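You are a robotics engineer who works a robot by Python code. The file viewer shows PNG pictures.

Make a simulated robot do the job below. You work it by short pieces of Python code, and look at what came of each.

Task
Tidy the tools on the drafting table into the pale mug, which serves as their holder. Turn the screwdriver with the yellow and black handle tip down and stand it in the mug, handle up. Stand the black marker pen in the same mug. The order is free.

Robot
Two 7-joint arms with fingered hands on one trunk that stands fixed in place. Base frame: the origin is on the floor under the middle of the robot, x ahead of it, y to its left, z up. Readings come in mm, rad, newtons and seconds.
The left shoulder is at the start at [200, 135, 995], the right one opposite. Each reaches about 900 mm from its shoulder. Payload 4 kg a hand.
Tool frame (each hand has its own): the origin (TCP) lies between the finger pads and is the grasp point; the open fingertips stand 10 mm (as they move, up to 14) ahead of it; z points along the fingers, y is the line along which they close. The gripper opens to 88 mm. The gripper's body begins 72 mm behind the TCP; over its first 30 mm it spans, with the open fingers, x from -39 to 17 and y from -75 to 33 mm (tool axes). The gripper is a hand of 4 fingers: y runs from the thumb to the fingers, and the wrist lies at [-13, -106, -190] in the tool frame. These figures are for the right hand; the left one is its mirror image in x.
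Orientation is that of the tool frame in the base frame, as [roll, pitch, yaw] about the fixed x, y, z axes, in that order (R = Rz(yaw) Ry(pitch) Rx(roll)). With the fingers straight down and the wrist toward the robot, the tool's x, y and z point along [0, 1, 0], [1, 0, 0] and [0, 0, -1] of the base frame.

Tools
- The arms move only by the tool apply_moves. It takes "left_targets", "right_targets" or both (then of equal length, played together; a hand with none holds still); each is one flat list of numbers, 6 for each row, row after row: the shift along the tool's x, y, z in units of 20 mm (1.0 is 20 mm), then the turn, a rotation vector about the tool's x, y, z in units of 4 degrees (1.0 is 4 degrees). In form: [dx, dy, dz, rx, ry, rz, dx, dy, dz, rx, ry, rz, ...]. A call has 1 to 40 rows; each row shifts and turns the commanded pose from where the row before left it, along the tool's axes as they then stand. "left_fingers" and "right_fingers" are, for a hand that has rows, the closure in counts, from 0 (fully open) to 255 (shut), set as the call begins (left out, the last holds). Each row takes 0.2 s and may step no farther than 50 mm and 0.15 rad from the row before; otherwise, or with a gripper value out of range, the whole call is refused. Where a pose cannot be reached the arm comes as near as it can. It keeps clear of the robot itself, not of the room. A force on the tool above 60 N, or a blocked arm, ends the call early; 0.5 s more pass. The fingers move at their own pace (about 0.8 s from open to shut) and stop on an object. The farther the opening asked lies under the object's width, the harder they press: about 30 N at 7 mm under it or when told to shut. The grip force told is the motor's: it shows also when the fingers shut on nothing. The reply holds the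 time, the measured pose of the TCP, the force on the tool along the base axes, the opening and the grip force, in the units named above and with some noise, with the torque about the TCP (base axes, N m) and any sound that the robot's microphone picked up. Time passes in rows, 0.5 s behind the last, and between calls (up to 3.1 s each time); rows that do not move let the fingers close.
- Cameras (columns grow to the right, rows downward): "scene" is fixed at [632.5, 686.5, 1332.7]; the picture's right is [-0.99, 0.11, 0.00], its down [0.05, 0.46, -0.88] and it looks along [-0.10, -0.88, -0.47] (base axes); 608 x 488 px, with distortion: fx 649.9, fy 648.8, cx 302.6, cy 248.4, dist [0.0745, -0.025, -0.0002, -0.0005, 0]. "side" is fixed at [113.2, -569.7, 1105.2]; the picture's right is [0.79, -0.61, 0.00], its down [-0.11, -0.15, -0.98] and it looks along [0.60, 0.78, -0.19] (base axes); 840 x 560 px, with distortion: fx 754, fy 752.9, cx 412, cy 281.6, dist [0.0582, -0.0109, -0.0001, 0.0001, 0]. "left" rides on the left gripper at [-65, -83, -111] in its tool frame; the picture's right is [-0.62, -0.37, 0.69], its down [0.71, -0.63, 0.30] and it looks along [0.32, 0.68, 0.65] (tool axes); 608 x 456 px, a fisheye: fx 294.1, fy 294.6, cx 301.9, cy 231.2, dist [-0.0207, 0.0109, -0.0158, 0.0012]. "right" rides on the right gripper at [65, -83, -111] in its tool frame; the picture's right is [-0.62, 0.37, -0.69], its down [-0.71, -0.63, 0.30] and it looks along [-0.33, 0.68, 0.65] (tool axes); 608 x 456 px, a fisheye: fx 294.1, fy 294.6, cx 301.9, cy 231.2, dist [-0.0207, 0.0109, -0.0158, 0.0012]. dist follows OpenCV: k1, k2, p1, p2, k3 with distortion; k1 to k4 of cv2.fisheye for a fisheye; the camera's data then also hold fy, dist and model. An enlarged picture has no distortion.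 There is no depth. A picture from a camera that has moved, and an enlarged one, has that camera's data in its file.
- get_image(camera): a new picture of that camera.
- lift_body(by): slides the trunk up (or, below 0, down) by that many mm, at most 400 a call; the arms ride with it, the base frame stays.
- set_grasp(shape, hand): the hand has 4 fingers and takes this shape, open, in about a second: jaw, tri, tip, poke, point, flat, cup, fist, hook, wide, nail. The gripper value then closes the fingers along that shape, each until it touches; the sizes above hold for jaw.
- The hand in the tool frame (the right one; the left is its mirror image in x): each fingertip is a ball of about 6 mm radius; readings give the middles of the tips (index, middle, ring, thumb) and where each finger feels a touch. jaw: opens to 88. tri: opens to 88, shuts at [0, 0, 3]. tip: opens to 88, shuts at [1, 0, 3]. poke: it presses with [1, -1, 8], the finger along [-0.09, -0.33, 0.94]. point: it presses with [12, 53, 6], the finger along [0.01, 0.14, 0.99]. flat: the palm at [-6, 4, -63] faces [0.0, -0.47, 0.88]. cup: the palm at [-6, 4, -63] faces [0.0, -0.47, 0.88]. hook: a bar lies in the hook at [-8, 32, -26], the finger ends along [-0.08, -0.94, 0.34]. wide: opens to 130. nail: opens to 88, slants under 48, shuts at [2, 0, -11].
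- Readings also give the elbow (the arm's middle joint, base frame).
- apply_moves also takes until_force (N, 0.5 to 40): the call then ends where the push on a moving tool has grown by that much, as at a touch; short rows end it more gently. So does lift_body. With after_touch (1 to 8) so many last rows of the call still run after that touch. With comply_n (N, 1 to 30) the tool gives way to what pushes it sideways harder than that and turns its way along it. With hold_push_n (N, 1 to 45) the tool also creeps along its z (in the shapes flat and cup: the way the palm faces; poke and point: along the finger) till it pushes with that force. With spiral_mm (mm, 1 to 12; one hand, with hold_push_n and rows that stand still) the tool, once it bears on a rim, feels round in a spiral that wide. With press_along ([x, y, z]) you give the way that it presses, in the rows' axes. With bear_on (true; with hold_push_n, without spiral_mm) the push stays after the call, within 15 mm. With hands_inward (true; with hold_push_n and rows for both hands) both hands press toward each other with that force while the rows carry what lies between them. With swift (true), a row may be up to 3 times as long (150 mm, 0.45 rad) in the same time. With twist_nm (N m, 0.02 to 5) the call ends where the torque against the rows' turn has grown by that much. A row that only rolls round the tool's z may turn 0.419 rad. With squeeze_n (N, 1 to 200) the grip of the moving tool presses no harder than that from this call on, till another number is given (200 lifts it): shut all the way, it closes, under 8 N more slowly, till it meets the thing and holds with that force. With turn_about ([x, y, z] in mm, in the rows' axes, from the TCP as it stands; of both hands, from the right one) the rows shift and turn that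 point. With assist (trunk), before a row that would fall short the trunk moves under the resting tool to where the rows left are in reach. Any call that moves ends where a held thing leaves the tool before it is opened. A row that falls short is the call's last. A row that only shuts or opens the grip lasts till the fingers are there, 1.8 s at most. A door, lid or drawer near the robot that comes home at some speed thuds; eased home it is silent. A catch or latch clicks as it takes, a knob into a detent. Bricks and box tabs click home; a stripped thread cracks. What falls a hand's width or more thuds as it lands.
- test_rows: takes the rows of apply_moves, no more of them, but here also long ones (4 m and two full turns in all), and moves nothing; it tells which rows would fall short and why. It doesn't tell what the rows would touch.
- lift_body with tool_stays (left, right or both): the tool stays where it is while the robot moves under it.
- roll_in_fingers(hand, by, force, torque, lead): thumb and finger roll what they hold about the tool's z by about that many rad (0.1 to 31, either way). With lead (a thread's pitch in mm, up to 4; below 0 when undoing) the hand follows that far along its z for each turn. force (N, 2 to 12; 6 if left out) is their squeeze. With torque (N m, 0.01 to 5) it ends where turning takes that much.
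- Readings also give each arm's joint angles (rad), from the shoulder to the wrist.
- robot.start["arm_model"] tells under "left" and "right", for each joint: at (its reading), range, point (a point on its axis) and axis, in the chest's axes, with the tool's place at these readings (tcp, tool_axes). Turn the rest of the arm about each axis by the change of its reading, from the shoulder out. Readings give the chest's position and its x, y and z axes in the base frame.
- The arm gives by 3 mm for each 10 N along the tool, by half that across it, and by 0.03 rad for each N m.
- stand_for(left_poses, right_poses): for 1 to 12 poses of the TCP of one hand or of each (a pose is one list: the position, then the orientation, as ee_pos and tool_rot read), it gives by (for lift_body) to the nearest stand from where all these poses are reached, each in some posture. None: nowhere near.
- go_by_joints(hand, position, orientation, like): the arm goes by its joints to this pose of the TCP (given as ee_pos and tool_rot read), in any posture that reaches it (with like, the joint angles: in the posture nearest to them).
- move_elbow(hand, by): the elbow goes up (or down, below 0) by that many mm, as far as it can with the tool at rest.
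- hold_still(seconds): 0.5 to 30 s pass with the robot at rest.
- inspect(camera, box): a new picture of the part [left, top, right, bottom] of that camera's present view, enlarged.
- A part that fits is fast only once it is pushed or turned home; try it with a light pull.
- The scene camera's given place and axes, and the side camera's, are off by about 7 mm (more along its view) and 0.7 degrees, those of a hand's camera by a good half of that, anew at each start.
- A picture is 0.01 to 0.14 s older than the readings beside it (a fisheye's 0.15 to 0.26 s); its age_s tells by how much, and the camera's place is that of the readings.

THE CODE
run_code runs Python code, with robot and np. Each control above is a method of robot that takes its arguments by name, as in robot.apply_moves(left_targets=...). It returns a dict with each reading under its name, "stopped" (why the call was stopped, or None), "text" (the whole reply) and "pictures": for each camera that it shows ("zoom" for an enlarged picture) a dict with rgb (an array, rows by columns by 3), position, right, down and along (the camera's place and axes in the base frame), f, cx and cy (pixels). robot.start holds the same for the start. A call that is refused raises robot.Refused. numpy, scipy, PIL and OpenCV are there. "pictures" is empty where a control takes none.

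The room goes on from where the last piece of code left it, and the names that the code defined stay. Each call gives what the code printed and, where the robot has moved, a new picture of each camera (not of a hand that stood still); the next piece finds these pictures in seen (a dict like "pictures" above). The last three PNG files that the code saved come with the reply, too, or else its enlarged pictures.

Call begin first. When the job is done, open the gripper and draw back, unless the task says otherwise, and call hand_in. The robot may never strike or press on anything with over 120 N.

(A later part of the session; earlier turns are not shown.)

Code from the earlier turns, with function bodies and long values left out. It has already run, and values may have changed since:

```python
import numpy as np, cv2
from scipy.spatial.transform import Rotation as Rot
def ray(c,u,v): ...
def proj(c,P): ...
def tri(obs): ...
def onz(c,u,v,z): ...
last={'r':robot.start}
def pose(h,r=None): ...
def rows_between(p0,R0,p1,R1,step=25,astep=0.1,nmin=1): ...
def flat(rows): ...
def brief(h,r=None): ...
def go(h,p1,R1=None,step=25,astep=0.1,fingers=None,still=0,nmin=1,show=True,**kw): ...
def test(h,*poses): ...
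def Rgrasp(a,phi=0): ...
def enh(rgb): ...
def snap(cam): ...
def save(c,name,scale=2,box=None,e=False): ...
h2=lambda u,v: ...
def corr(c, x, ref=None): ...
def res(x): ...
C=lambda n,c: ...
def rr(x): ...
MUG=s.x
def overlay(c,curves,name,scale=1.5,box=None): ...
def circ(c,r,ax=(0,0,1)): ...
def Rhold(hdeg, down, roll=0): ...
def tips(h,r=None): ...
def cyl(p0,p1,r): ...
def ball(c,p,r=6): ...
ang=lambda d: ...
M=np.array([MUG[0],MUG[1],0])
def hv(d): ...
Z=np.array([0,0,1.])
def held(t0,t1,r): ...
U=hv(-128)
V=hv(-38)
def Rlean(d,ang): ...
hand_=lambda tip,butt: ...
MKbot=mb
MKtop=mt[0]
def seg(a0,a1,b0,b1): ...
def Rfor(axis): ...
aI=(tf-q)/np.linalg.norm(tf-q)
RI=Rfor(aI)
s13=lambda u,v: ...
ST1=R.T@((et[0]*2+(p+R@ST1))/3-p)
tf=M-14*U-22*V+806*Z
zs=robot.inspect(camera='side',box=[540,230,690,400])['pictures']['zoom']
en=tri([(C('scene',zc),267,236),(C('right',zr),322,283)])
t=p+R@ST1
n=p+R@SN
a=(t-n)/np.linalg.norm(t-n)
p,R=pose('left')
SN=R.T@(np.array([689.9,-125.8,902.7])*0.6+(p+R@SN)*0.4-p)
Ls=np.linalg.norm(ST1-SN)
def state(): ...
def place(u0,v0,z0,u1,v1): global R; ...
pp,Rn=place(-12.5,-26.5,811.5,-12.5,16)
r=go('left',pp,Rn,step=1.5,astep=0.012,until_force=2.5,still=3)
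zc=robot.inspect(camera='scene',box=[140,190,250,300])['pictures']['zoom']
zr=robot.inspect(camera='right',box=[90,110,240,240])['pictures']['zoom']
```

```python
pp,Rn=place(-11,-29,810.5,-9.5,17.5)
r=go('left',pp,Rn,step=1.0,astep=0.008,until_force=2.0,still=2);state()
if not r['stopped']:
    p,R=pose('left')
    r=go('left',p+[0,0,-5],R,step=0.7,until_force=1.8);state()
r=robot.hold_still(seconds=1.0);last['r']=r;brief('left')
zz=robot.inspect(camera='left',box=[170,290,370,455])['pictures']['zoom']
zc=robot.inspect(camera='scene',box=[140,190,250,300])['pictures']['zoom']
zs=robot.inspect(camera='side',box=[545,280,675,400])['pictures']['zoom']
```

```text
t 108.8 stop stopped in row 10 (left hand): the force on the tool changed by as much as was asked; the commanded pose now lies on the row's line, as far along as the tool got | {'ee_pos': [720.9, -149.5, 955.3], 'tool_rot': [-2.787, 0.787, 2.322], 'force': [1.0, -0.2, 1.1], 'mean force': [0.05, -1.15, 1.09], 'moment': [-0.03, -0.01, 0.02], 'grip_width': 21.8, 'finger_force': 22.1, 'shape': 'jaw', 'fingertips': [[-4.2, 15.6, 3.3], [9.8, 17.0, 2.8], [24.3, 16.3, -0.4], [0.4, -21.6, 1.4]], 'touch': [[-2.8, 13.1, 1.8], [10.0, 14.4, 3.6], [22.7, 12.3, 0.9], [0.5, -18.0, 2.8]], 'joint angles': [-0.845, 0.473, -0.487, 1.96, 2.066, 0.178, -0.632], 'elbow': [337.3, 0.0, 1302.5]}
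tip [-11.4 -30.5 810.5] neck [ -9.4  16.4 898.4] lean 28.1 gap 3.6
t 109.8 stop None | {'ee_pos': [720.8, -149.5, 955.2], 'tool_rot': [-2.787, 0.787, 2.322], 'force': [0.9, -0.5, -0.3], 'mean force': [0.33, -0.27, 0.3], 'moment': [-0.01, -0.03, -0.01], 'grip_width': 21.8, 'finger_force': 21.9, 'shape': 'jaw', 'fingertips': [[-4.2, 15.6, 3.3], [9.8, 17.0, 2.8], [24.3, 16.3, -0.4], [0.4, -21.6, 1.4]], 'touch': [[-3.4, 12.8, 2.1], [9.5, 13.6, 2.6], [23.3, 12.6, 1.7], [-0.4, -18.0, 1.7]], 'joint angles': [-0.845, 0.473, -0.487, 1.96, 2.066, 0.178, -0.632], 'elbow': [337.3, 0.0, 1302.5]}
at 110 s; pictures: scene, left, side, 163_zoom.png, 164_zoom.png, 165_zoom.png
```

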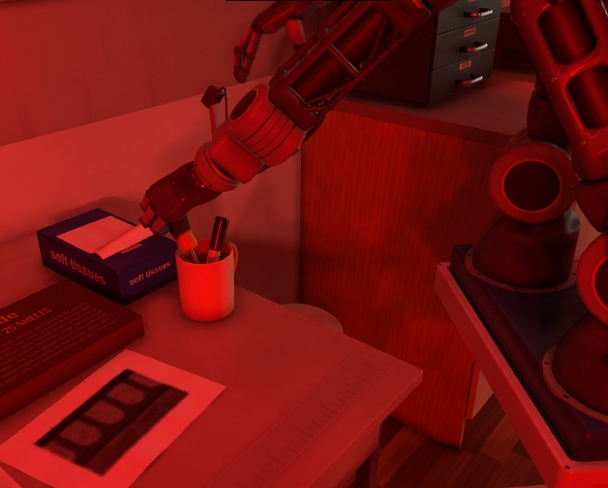

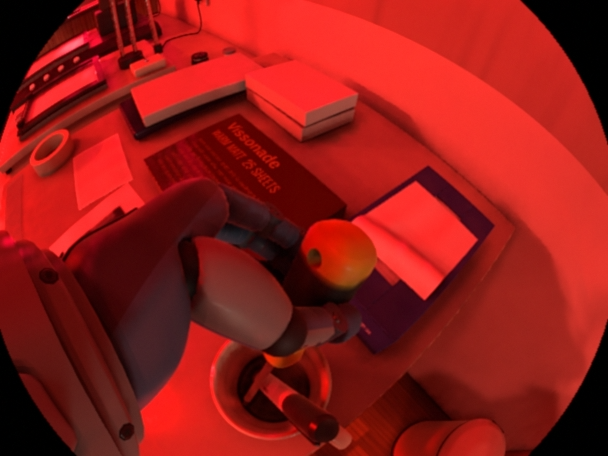

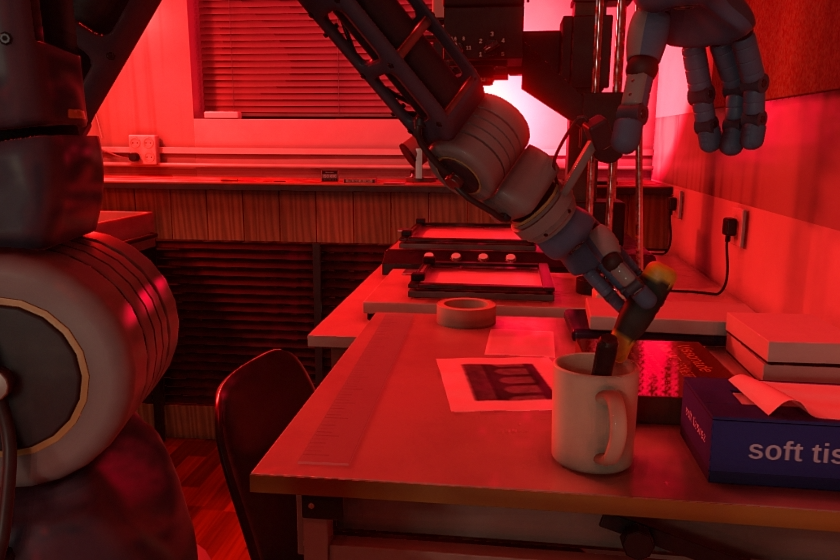

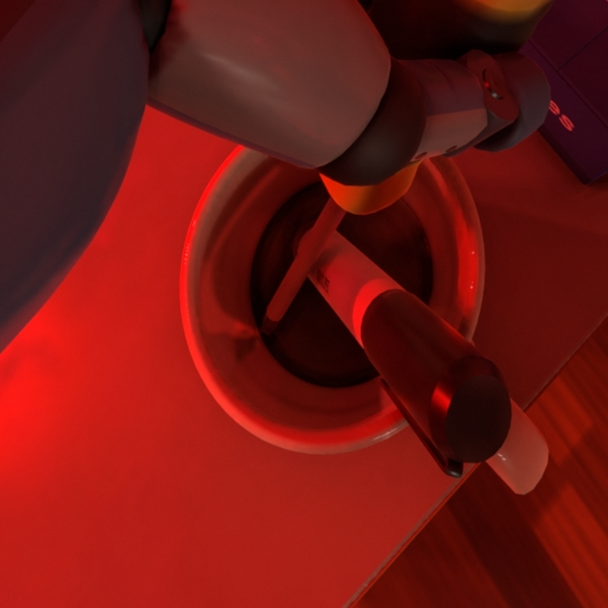

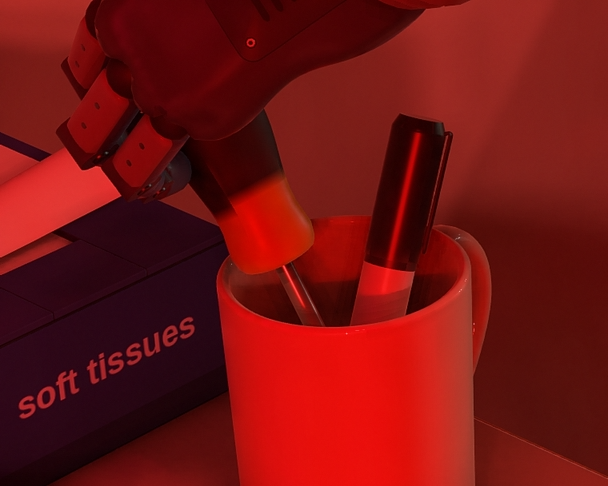

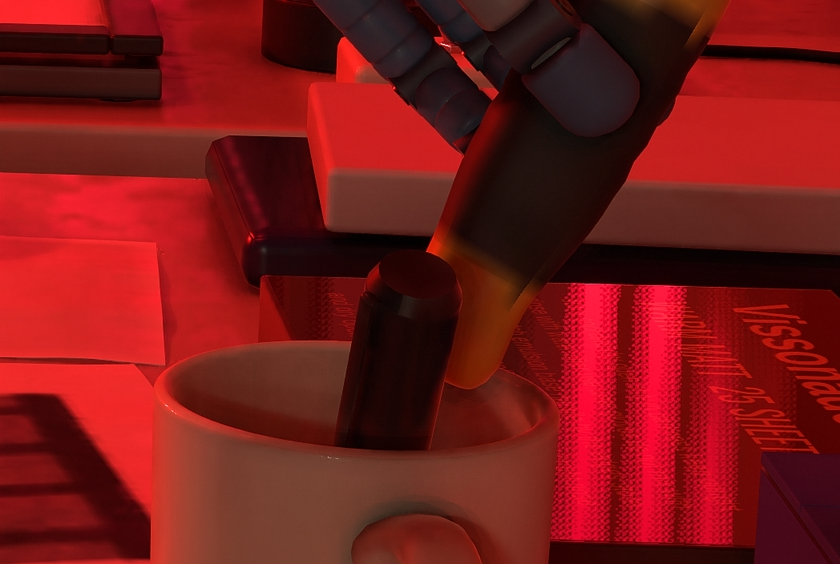

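```python
pp,Rn=place(-11.2,-29.8,810.3,-8.8,20.5)
r=go('left',pp,Rn,step=0.8,astep=0.006,until_force=1.8,still=2);state()
r=robot.apply_moves(left_targets=[0]*6*4,left_fingers=255,squeeze_n=4);last['r']=r;brief('left')
r=robot.apply_moves(left_targets=[0]*6*5,left_fingers=125);last['r']=r;brief('left')
zz=robot.inspect(camera='left',box=[190,200,420,455])['pictures']['zoom']
zc=robot.inspect(camera='scene',box=[130,170,260,330])['pictures']['zoom']
zs=robot.inspect(camera='side',box=[530,240,710,410])['pictures']['zoom']
```

```text
t 112.0 stop stopped in row 8 (left hand): the force on the tool changed by as much as was asked; the commanded pose now lies on the row's line, as far along as the tool got | {'ee_pos': [723.5, -152.7, 951.4], 'tool_rot': [-2.784, 0.771, 2.323], 'force': [-1.1, -0.1, 0.2], 'moment': [-0.04, 0.0, 0.01], 'grip_width': 21.7, 'finger_force': 21.8, 'shape': 'jaw', 'fingertips': [[-4.2, 15.6, 3.3], [9.8, 17.0, 2.8], [22.7, 15.9, -0.7], [0.4, -21.6, 1.4]], 'touch': [[-3.7, 13.5, 1.8], [9.1, 14.3, 2.8], [22.8, 11.4, 0.8], [0.2, -17.8, 1.6]], 'joint angles': [-0.796, 0.475, -0.419, 1.937, 1.993, 0.14, -0.572], 'elbow': [349.3, 6.4, 1301.1]}
tip [-10.6 -28.9 807.9] neck [ -8.6  19.5 895.1] lean 29.0 gap 0.6
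t 113.3 stop None | {'ee_pos': [723.7, -152.3, 955.2], 'tool_rot': [-2.79, 0.765, 2.32], 'force': [0.6, -1.1, 0.2], 'mean force': [-0.42, -0.33, 0.12], 'moment': [-0.02, 0.04, 0.0], 'grip_width': 26.1, 'finger_force': 4.4, 'shape': 'jaw', 'fingertips': [[-5.7, 15.8, 3.3], [9.4, 17.5, 2.8], [23.2, 15.8, 1.7], [1.1, -23.1, 2.8]], 'touch': [[-4.7, 11.5, 2.4], [8.9, 13.0, 4.0], [23.3, 11.1, 1.0], [1.5, -19.1, 1.7]], 'joint angles': [-0.773, 0.468, -0.389, 1.932, 1.962, 0.117, -0.552], 'elbow': [347.3, 9.8, 1301.2]}
t 115.2 stop None | {'ee_pos': [723.8, -152.4, 955.3], 'tool_rot': [-2.792, 0.765, 2.318], 'force': [0.4, 0.0, -0.2], 'mean force': [0.19, -0.12, -0.06], 'moment': [-0.02, 0.02, 0.01], 'grip_width': 45.4, 'finger_force': 0.0, 'shape': 'jaw', 'fingertips': [[-6.5, 27.8, 4.4], [9.8, 28.8, 2.6], [24.4, 27.9, 1.5], [0.2, -28.6, 2.4]], 'joint angles': [-0.777, 0.468, -0.393, 1.934, 1.963, 0.119, -0.555], 'elbow': [347.3, 9.8, 1301.2]}
at 115 s; pictures: scene, left, side, 170_zoom.png, 171_zoom.png, 172_zoom.png
```

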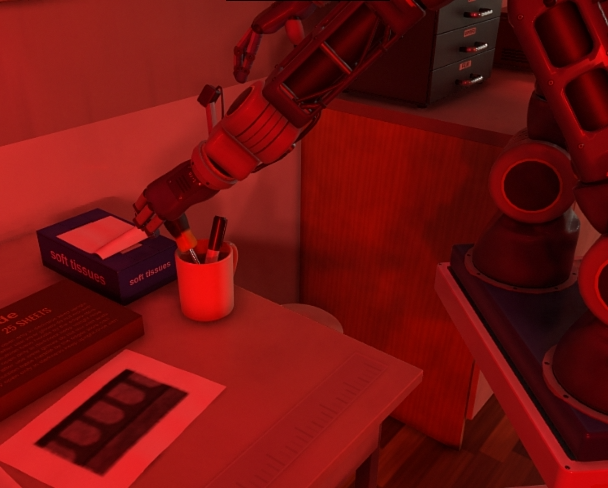

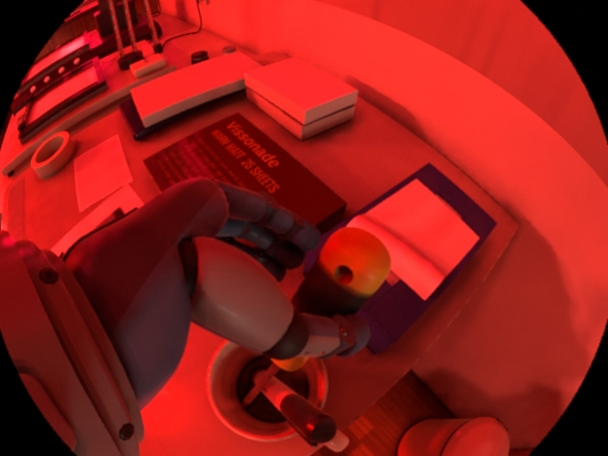

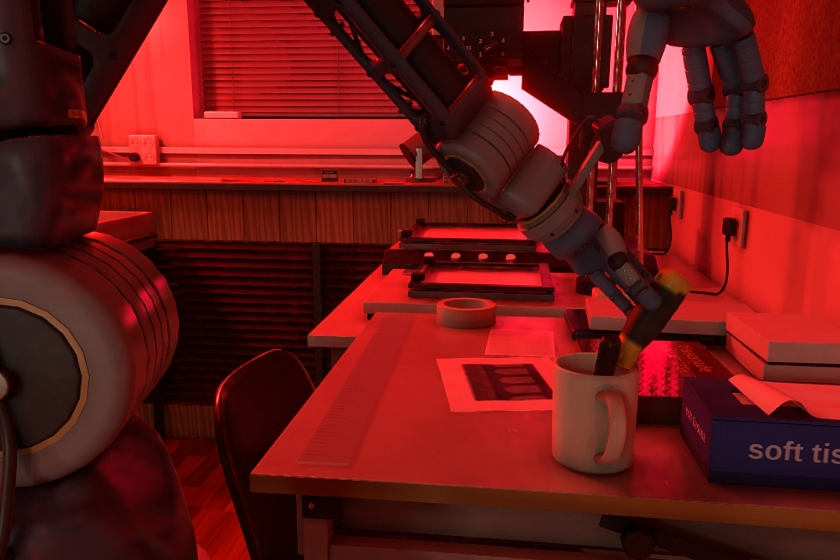

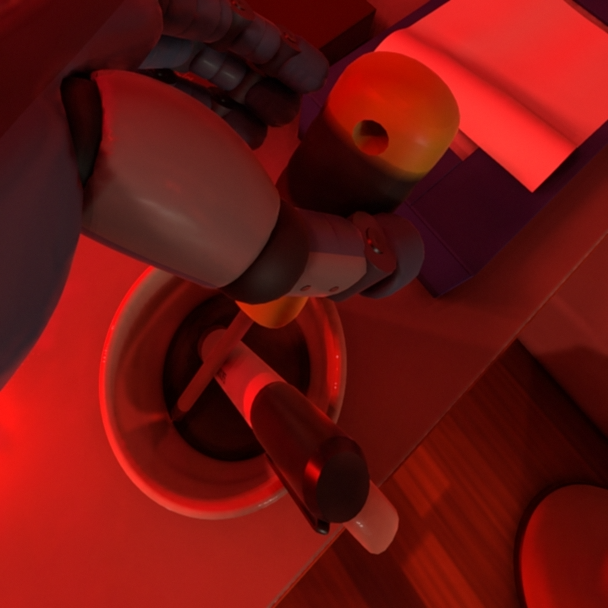

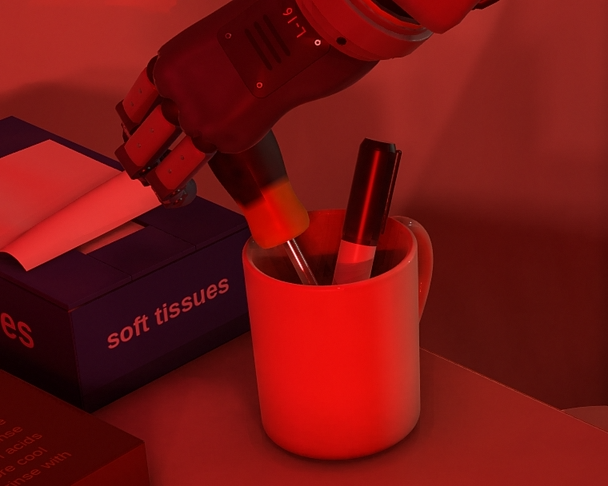

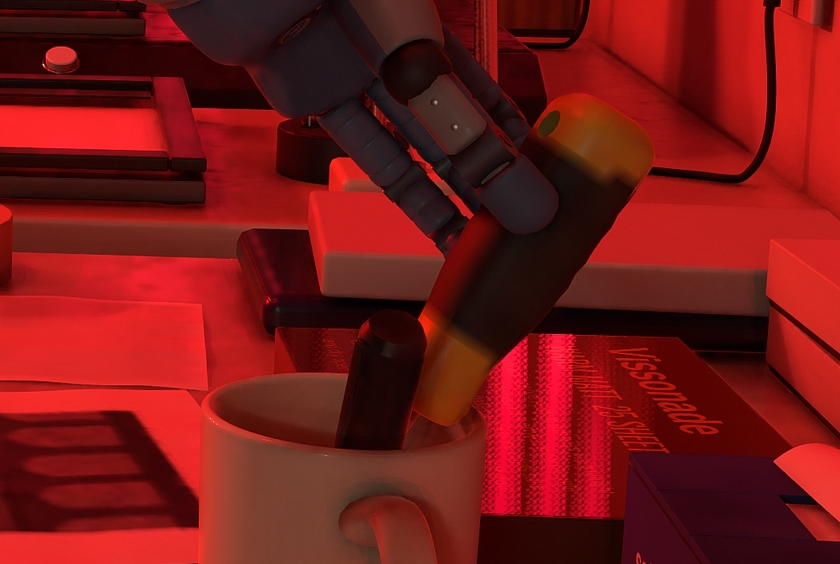

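```python
r=robot.apply_moves(left_targets=[0]*6*3,left_fingers=70);last['r']=r
p,R=pose('left')
p1=p-R[:,2]*55;p2=p1+np.array([-30,90,70.])
test('left',(p1,R),(p2,R))
r=go('left',p1,R,step=6,until_force=3)
if not r['stopped']:
    go('left',p2,R,step=15,fingers=0,still=2)
r=robot.hold_still(seconds=3);last['r']=r;print(r['text'][-300:])
zc=robot.inspect(camera='scene',box=[120,170,280,330])['pictures']['zoom']
zs=robot.inspect(camera='side',box=[500,250,760,490])['pictures']['zoom']
zr=robot.inspect(camera='right',box=[90,110,240,240])['pictures']['zoom']
```

```text
every row is in reach
left fingertips at the last pose, as now bent (base frame): [[718.0, -11.0, 1051.0], [711.0, -2.0, 1041.0], [704.0, 7.0, 1033.0], [652.0, -43.0, 1067.0]]
t 119.6 stop None | {'ee_pos': [713.6, -113.6, 988.7], 'tool_rot': [-2.792, 0.765, 2.318], 'force': [-0.3, -0.2, -0.3], 'moment': [0.01, 0.01, 0.02], 'grip_width': 65.6, 'finger_force': 0.0, 'shape': 'jaw', 'fingertips': [[-5.0, 37.0, 4.4], [10.3, 37.5, 2.1], [24.3, 38.3, 0.6], [-0.1, -37.8, 3.3]], 'joint angles': [-0.586, 0.332, -0.234, 1.986, 1.354, 0.086, -0.052], 'elbow': [332.1, 55.5, 1321.9]}
t 121.9 stop None | {'ee_pos': [682.5, -22.9, 1062.3], 'tool_rot': [-2.79, 0.765, 2.32], 'force': [0.6, -0.1, 0.9], 'mean force': [0.21, 0.31, -0.11], 'moment': [0.01, 0.01, -0.01], 'grip_width': 81.6, 'finger_force': 0.0, 'shape': 'jaw', 'fingertips': [[-4.4, 47.9, 2.3], [9.8, 49.4, 3.3], [23.2, 49.9, 0.8], [0.2, -49.4, 1.1]], 'joint angles': [-0.735, 0.094, -0.581, 2.065, 0.846, 0.295, 0.312], 'elbow': [263.5, 104.8, 1350.0]}
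49.8, -0.6], [-0.1, -50.1, 1.7]]
right_joint angles: [0.569, -0.166, 0.026, 2.046, 0.48, 0.747, -0.81]
right_elbow: [182.6, -120.7, 1356.8]
trunk travel left (down, up): [-450.0, 320.0]
chest position: [200.8, -0.6, 994.6]
chest axes: [[1.0, 0.0, -0.0012], [0.0, 1.0, 0.0001], [0.0012, -0.0001, 1.0]]
at 125 s; pictures: scene, left, side, 179_zoom.png, 180_zoom.png, 181_zoom.png
```

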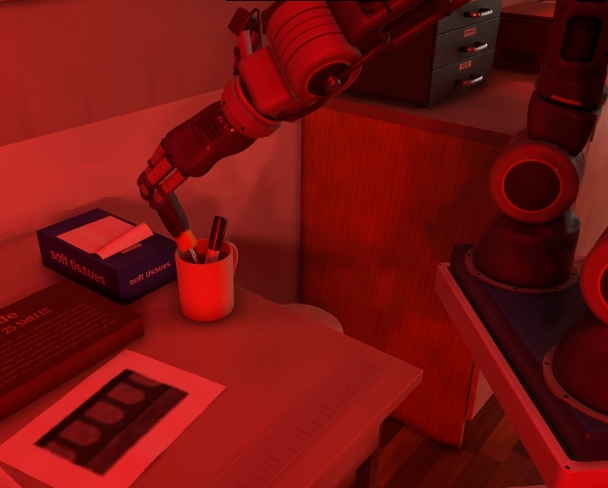

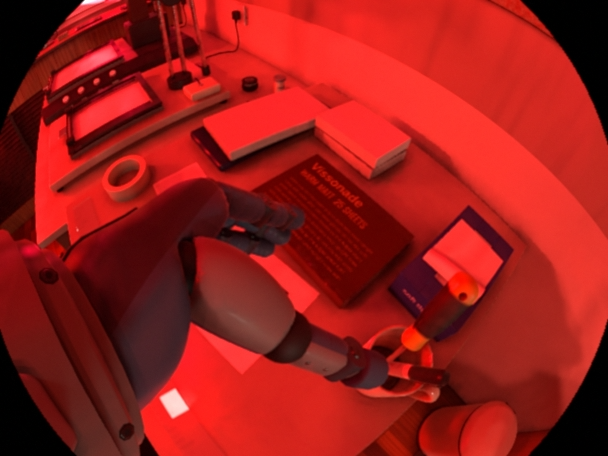

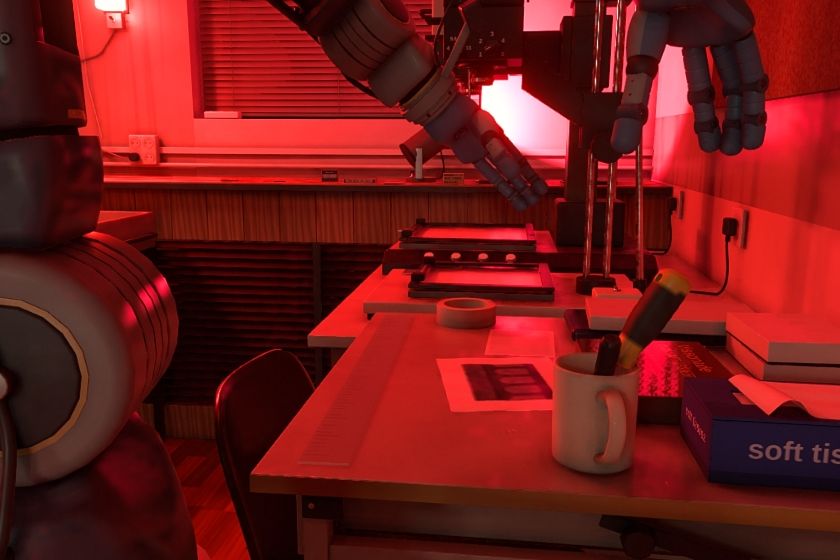

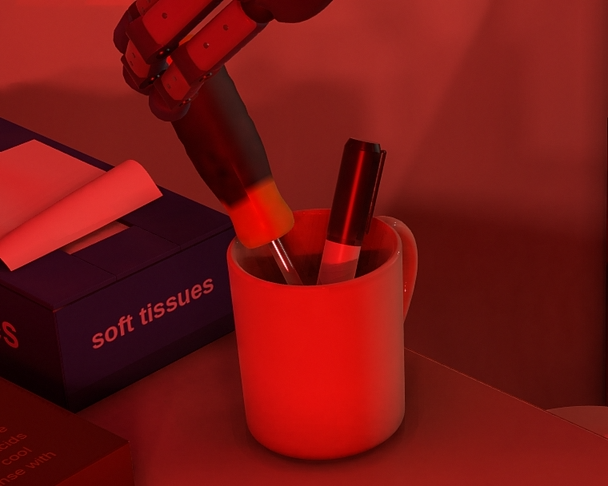

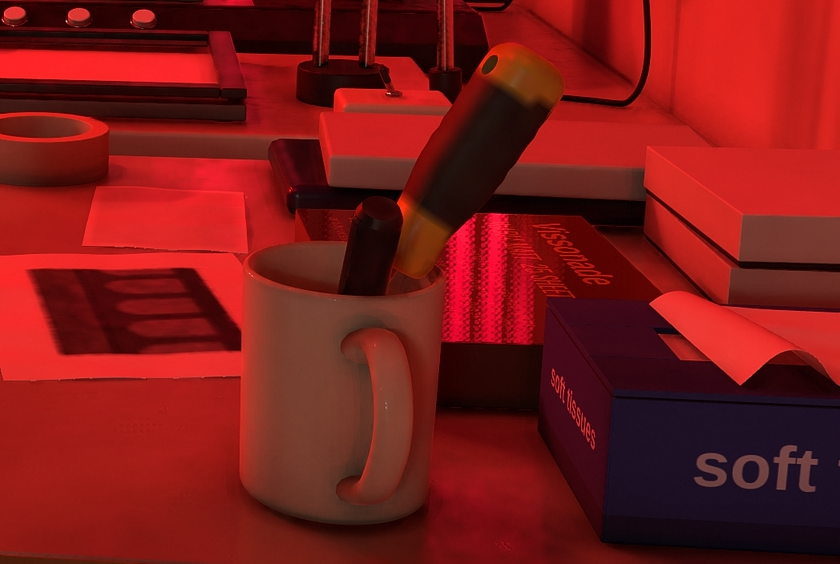

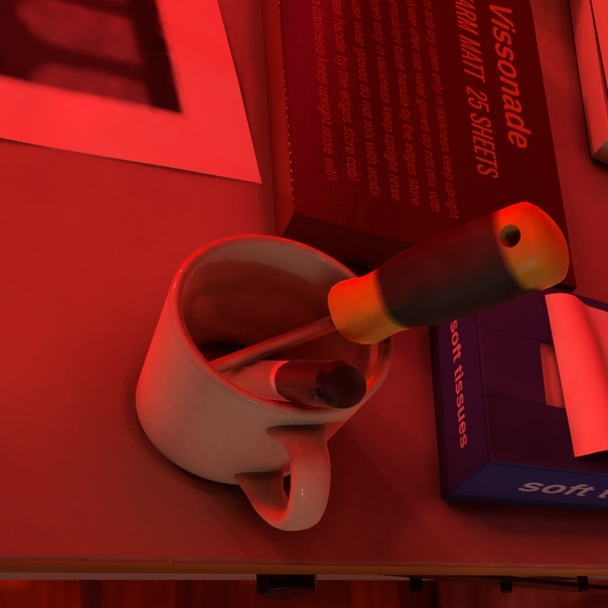

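```python
zs0,zr0=zs,zr
Rh=Rot.from_euler('xyz',robot.start['left_tool_rot']).as_matrix()
r=test('left',([600,130,1100],Rh))
if 'every row is in reach' in r['text']:
    go('left',[600,130,1100],Rh,step=20,astep=0.08,still=2)
r=robot.hold_still(seconds=12);last['r']=r;brief('left')
zs=robot.inspect(camera='side',box=[500,250,760,490])['pictures']['zoom']
zr=robot.inspect(camera='right',box=[90,110,240,240])['pictures']['zoom']
zc=robot.inspect(camera='scene',box=[120,160,290,330])['pictures']['zoom']
for a,b,box in[(zs0,zs,(400,30,580,280)),(zr0,zr,(330,190,580,350))]:
    A=enh(a['rgb'])[box[1]:box[3],box[0]:box[2]].astype(np.float32);B=enh(b['rgb'])[box[1]:box[3],box[0]:box[2]].astype(np.float32)
    print('shift px',cv2.phaseCorrelate(A,B))
butt=tri([(C('side',zs),536,56),(C('right',zr),548,238)]);neck=tri([(C('side',zs),410,268),(C('right',zr),347,317)])
d=butt[0]-neck[0];print(butt,neck,'lean',np.degrees(np.arccos(d[2]/np.linalg.norm(d))),'tip',neck[0]-d/np.linalg.norm(d)*98-M)
```

```text
every row is in reach
left fingertips at the last pose, as now bent (base frame): [[649.0, 125.0, 1097.0], [651.0, 140.0, 1097.0], [651.0, 153.0, 1099.0], [551.0, 131.0, 1100.0]]
t 130.2 stop None | {'ee_pos': [600.0, 129.9, 1099.8], 'tool_rot': [-3.14, 0.005, 1.568], 'force': [0.4, -0.5, -0.9], 'mean force': [-0.23, 0.58, 0.22], 'moment': [0.05, 0.0, 0.0], 'grip_width': 81.6, 'finger_force': 0.0, 'shape': 'jaw', 'fingertips': [[-4.4, 47.9, 2.3], [9.8, 49.4, 3.3], [23.2, 49.9, 0.8], [0.2, -49.4, 1.1]], 'joint angles': [-0.665, -0.201, -0.59, 2.054, -0.237, 0.62, 0.195], 'elbow': [180.0, 178.2, 1353.6]}
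t 142.2 stop None | {'ee_pos': [600.1, 129.7, 1099.7], 'tool_rot': [-3.14, 0.005, 1.569], 'force': [-0.3, 0.1, -0.3], 'mean force': [0.03, 0.03, 0.03], 'moment': [-0.01, -0.02, 0.0], 'grip_width': 81.6, 'finger_force': 0.1, 'shape': 'jaw', 'fingertips': [[-4.4, 47.9, 2.3], [9.8, 49.4, 3.3], [23.2, 49.9, 0.8], [0.2, -49.4, 1.1]], 'joint angles': [-0.665, -0.201, -0.59, 2.054, -0.236, 0.62, 0.195], 'elbow': [180.0, 178.2, 1353.6]}
shift px ((-0.001185736002014437, -0.00640483705637962), 0.9850422971937391)
shift px ((0.08058869702979621, 0.12487621637073687), 0.9594897312164307)
(array([ 726. , -172.4,  981.4]), [1.5, 1.5]) (array([ 693.2, -141.4,  893.2]), [2.9, 2.9]) lean 27.098529463667578 tip [ -8.22030114  19.5070688  805.95799937]
at 142 s; pictures: scene, left, side, 186_zoom.png, 187_zoom.png, 188_zoom.png
```

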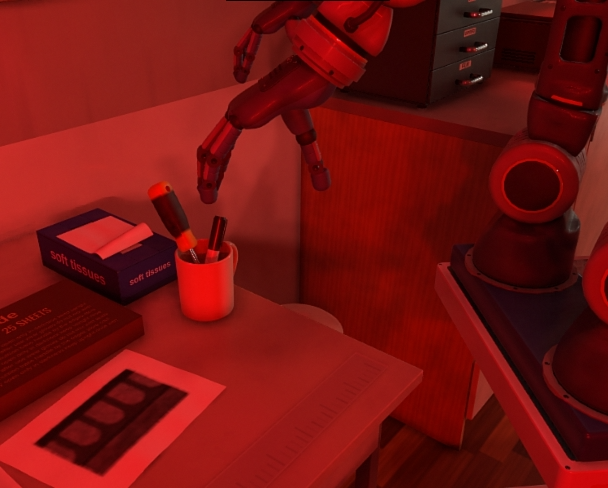

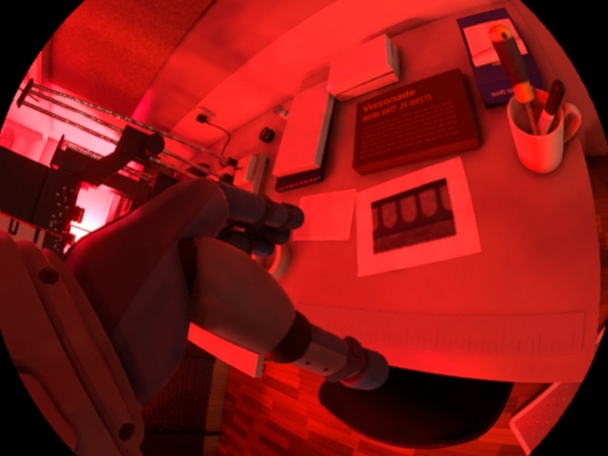

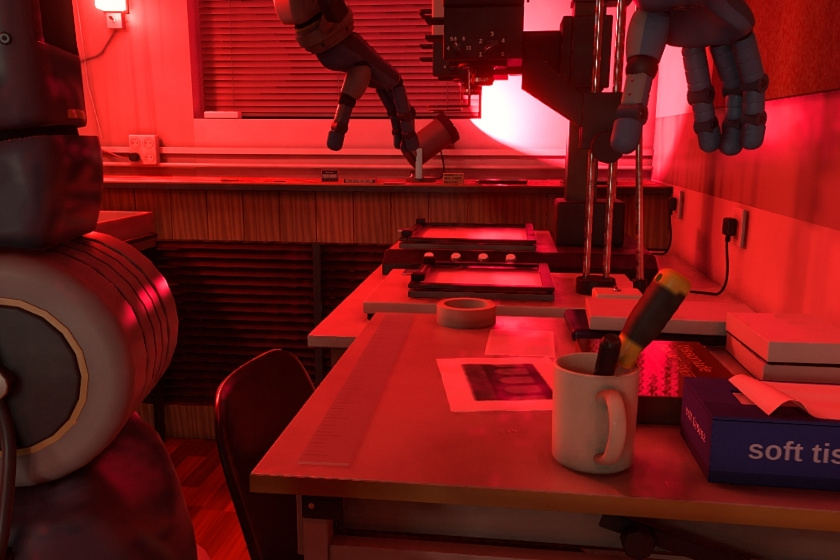

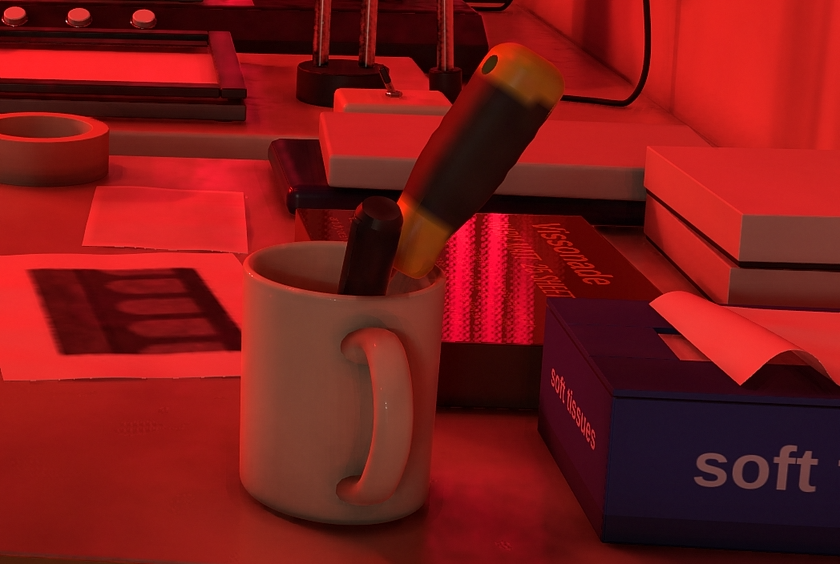

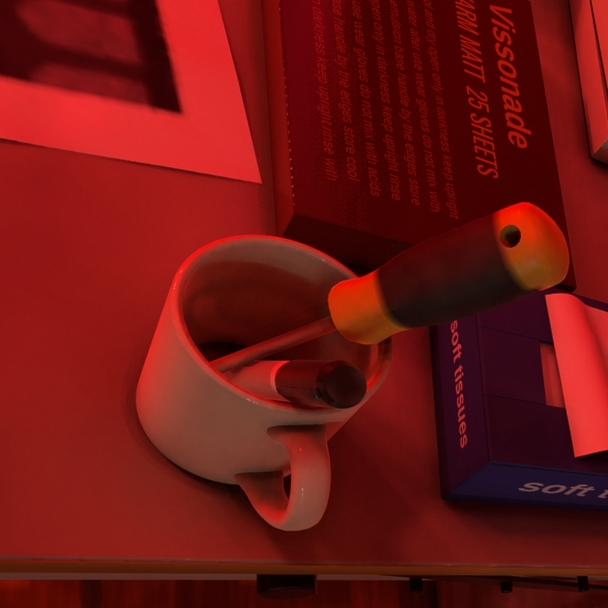

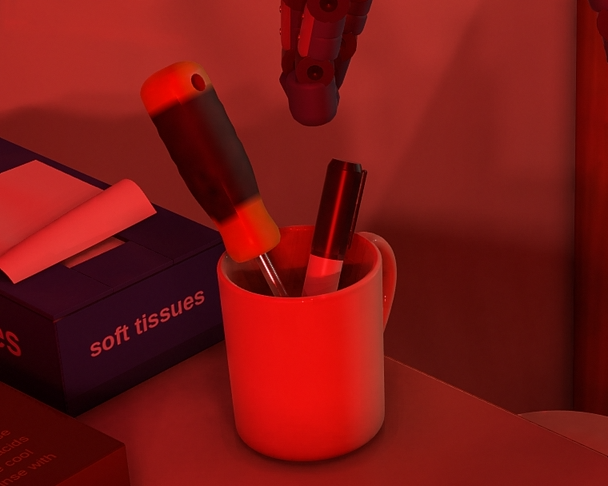

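Request:
hand_in()

```text
Handed in.
```

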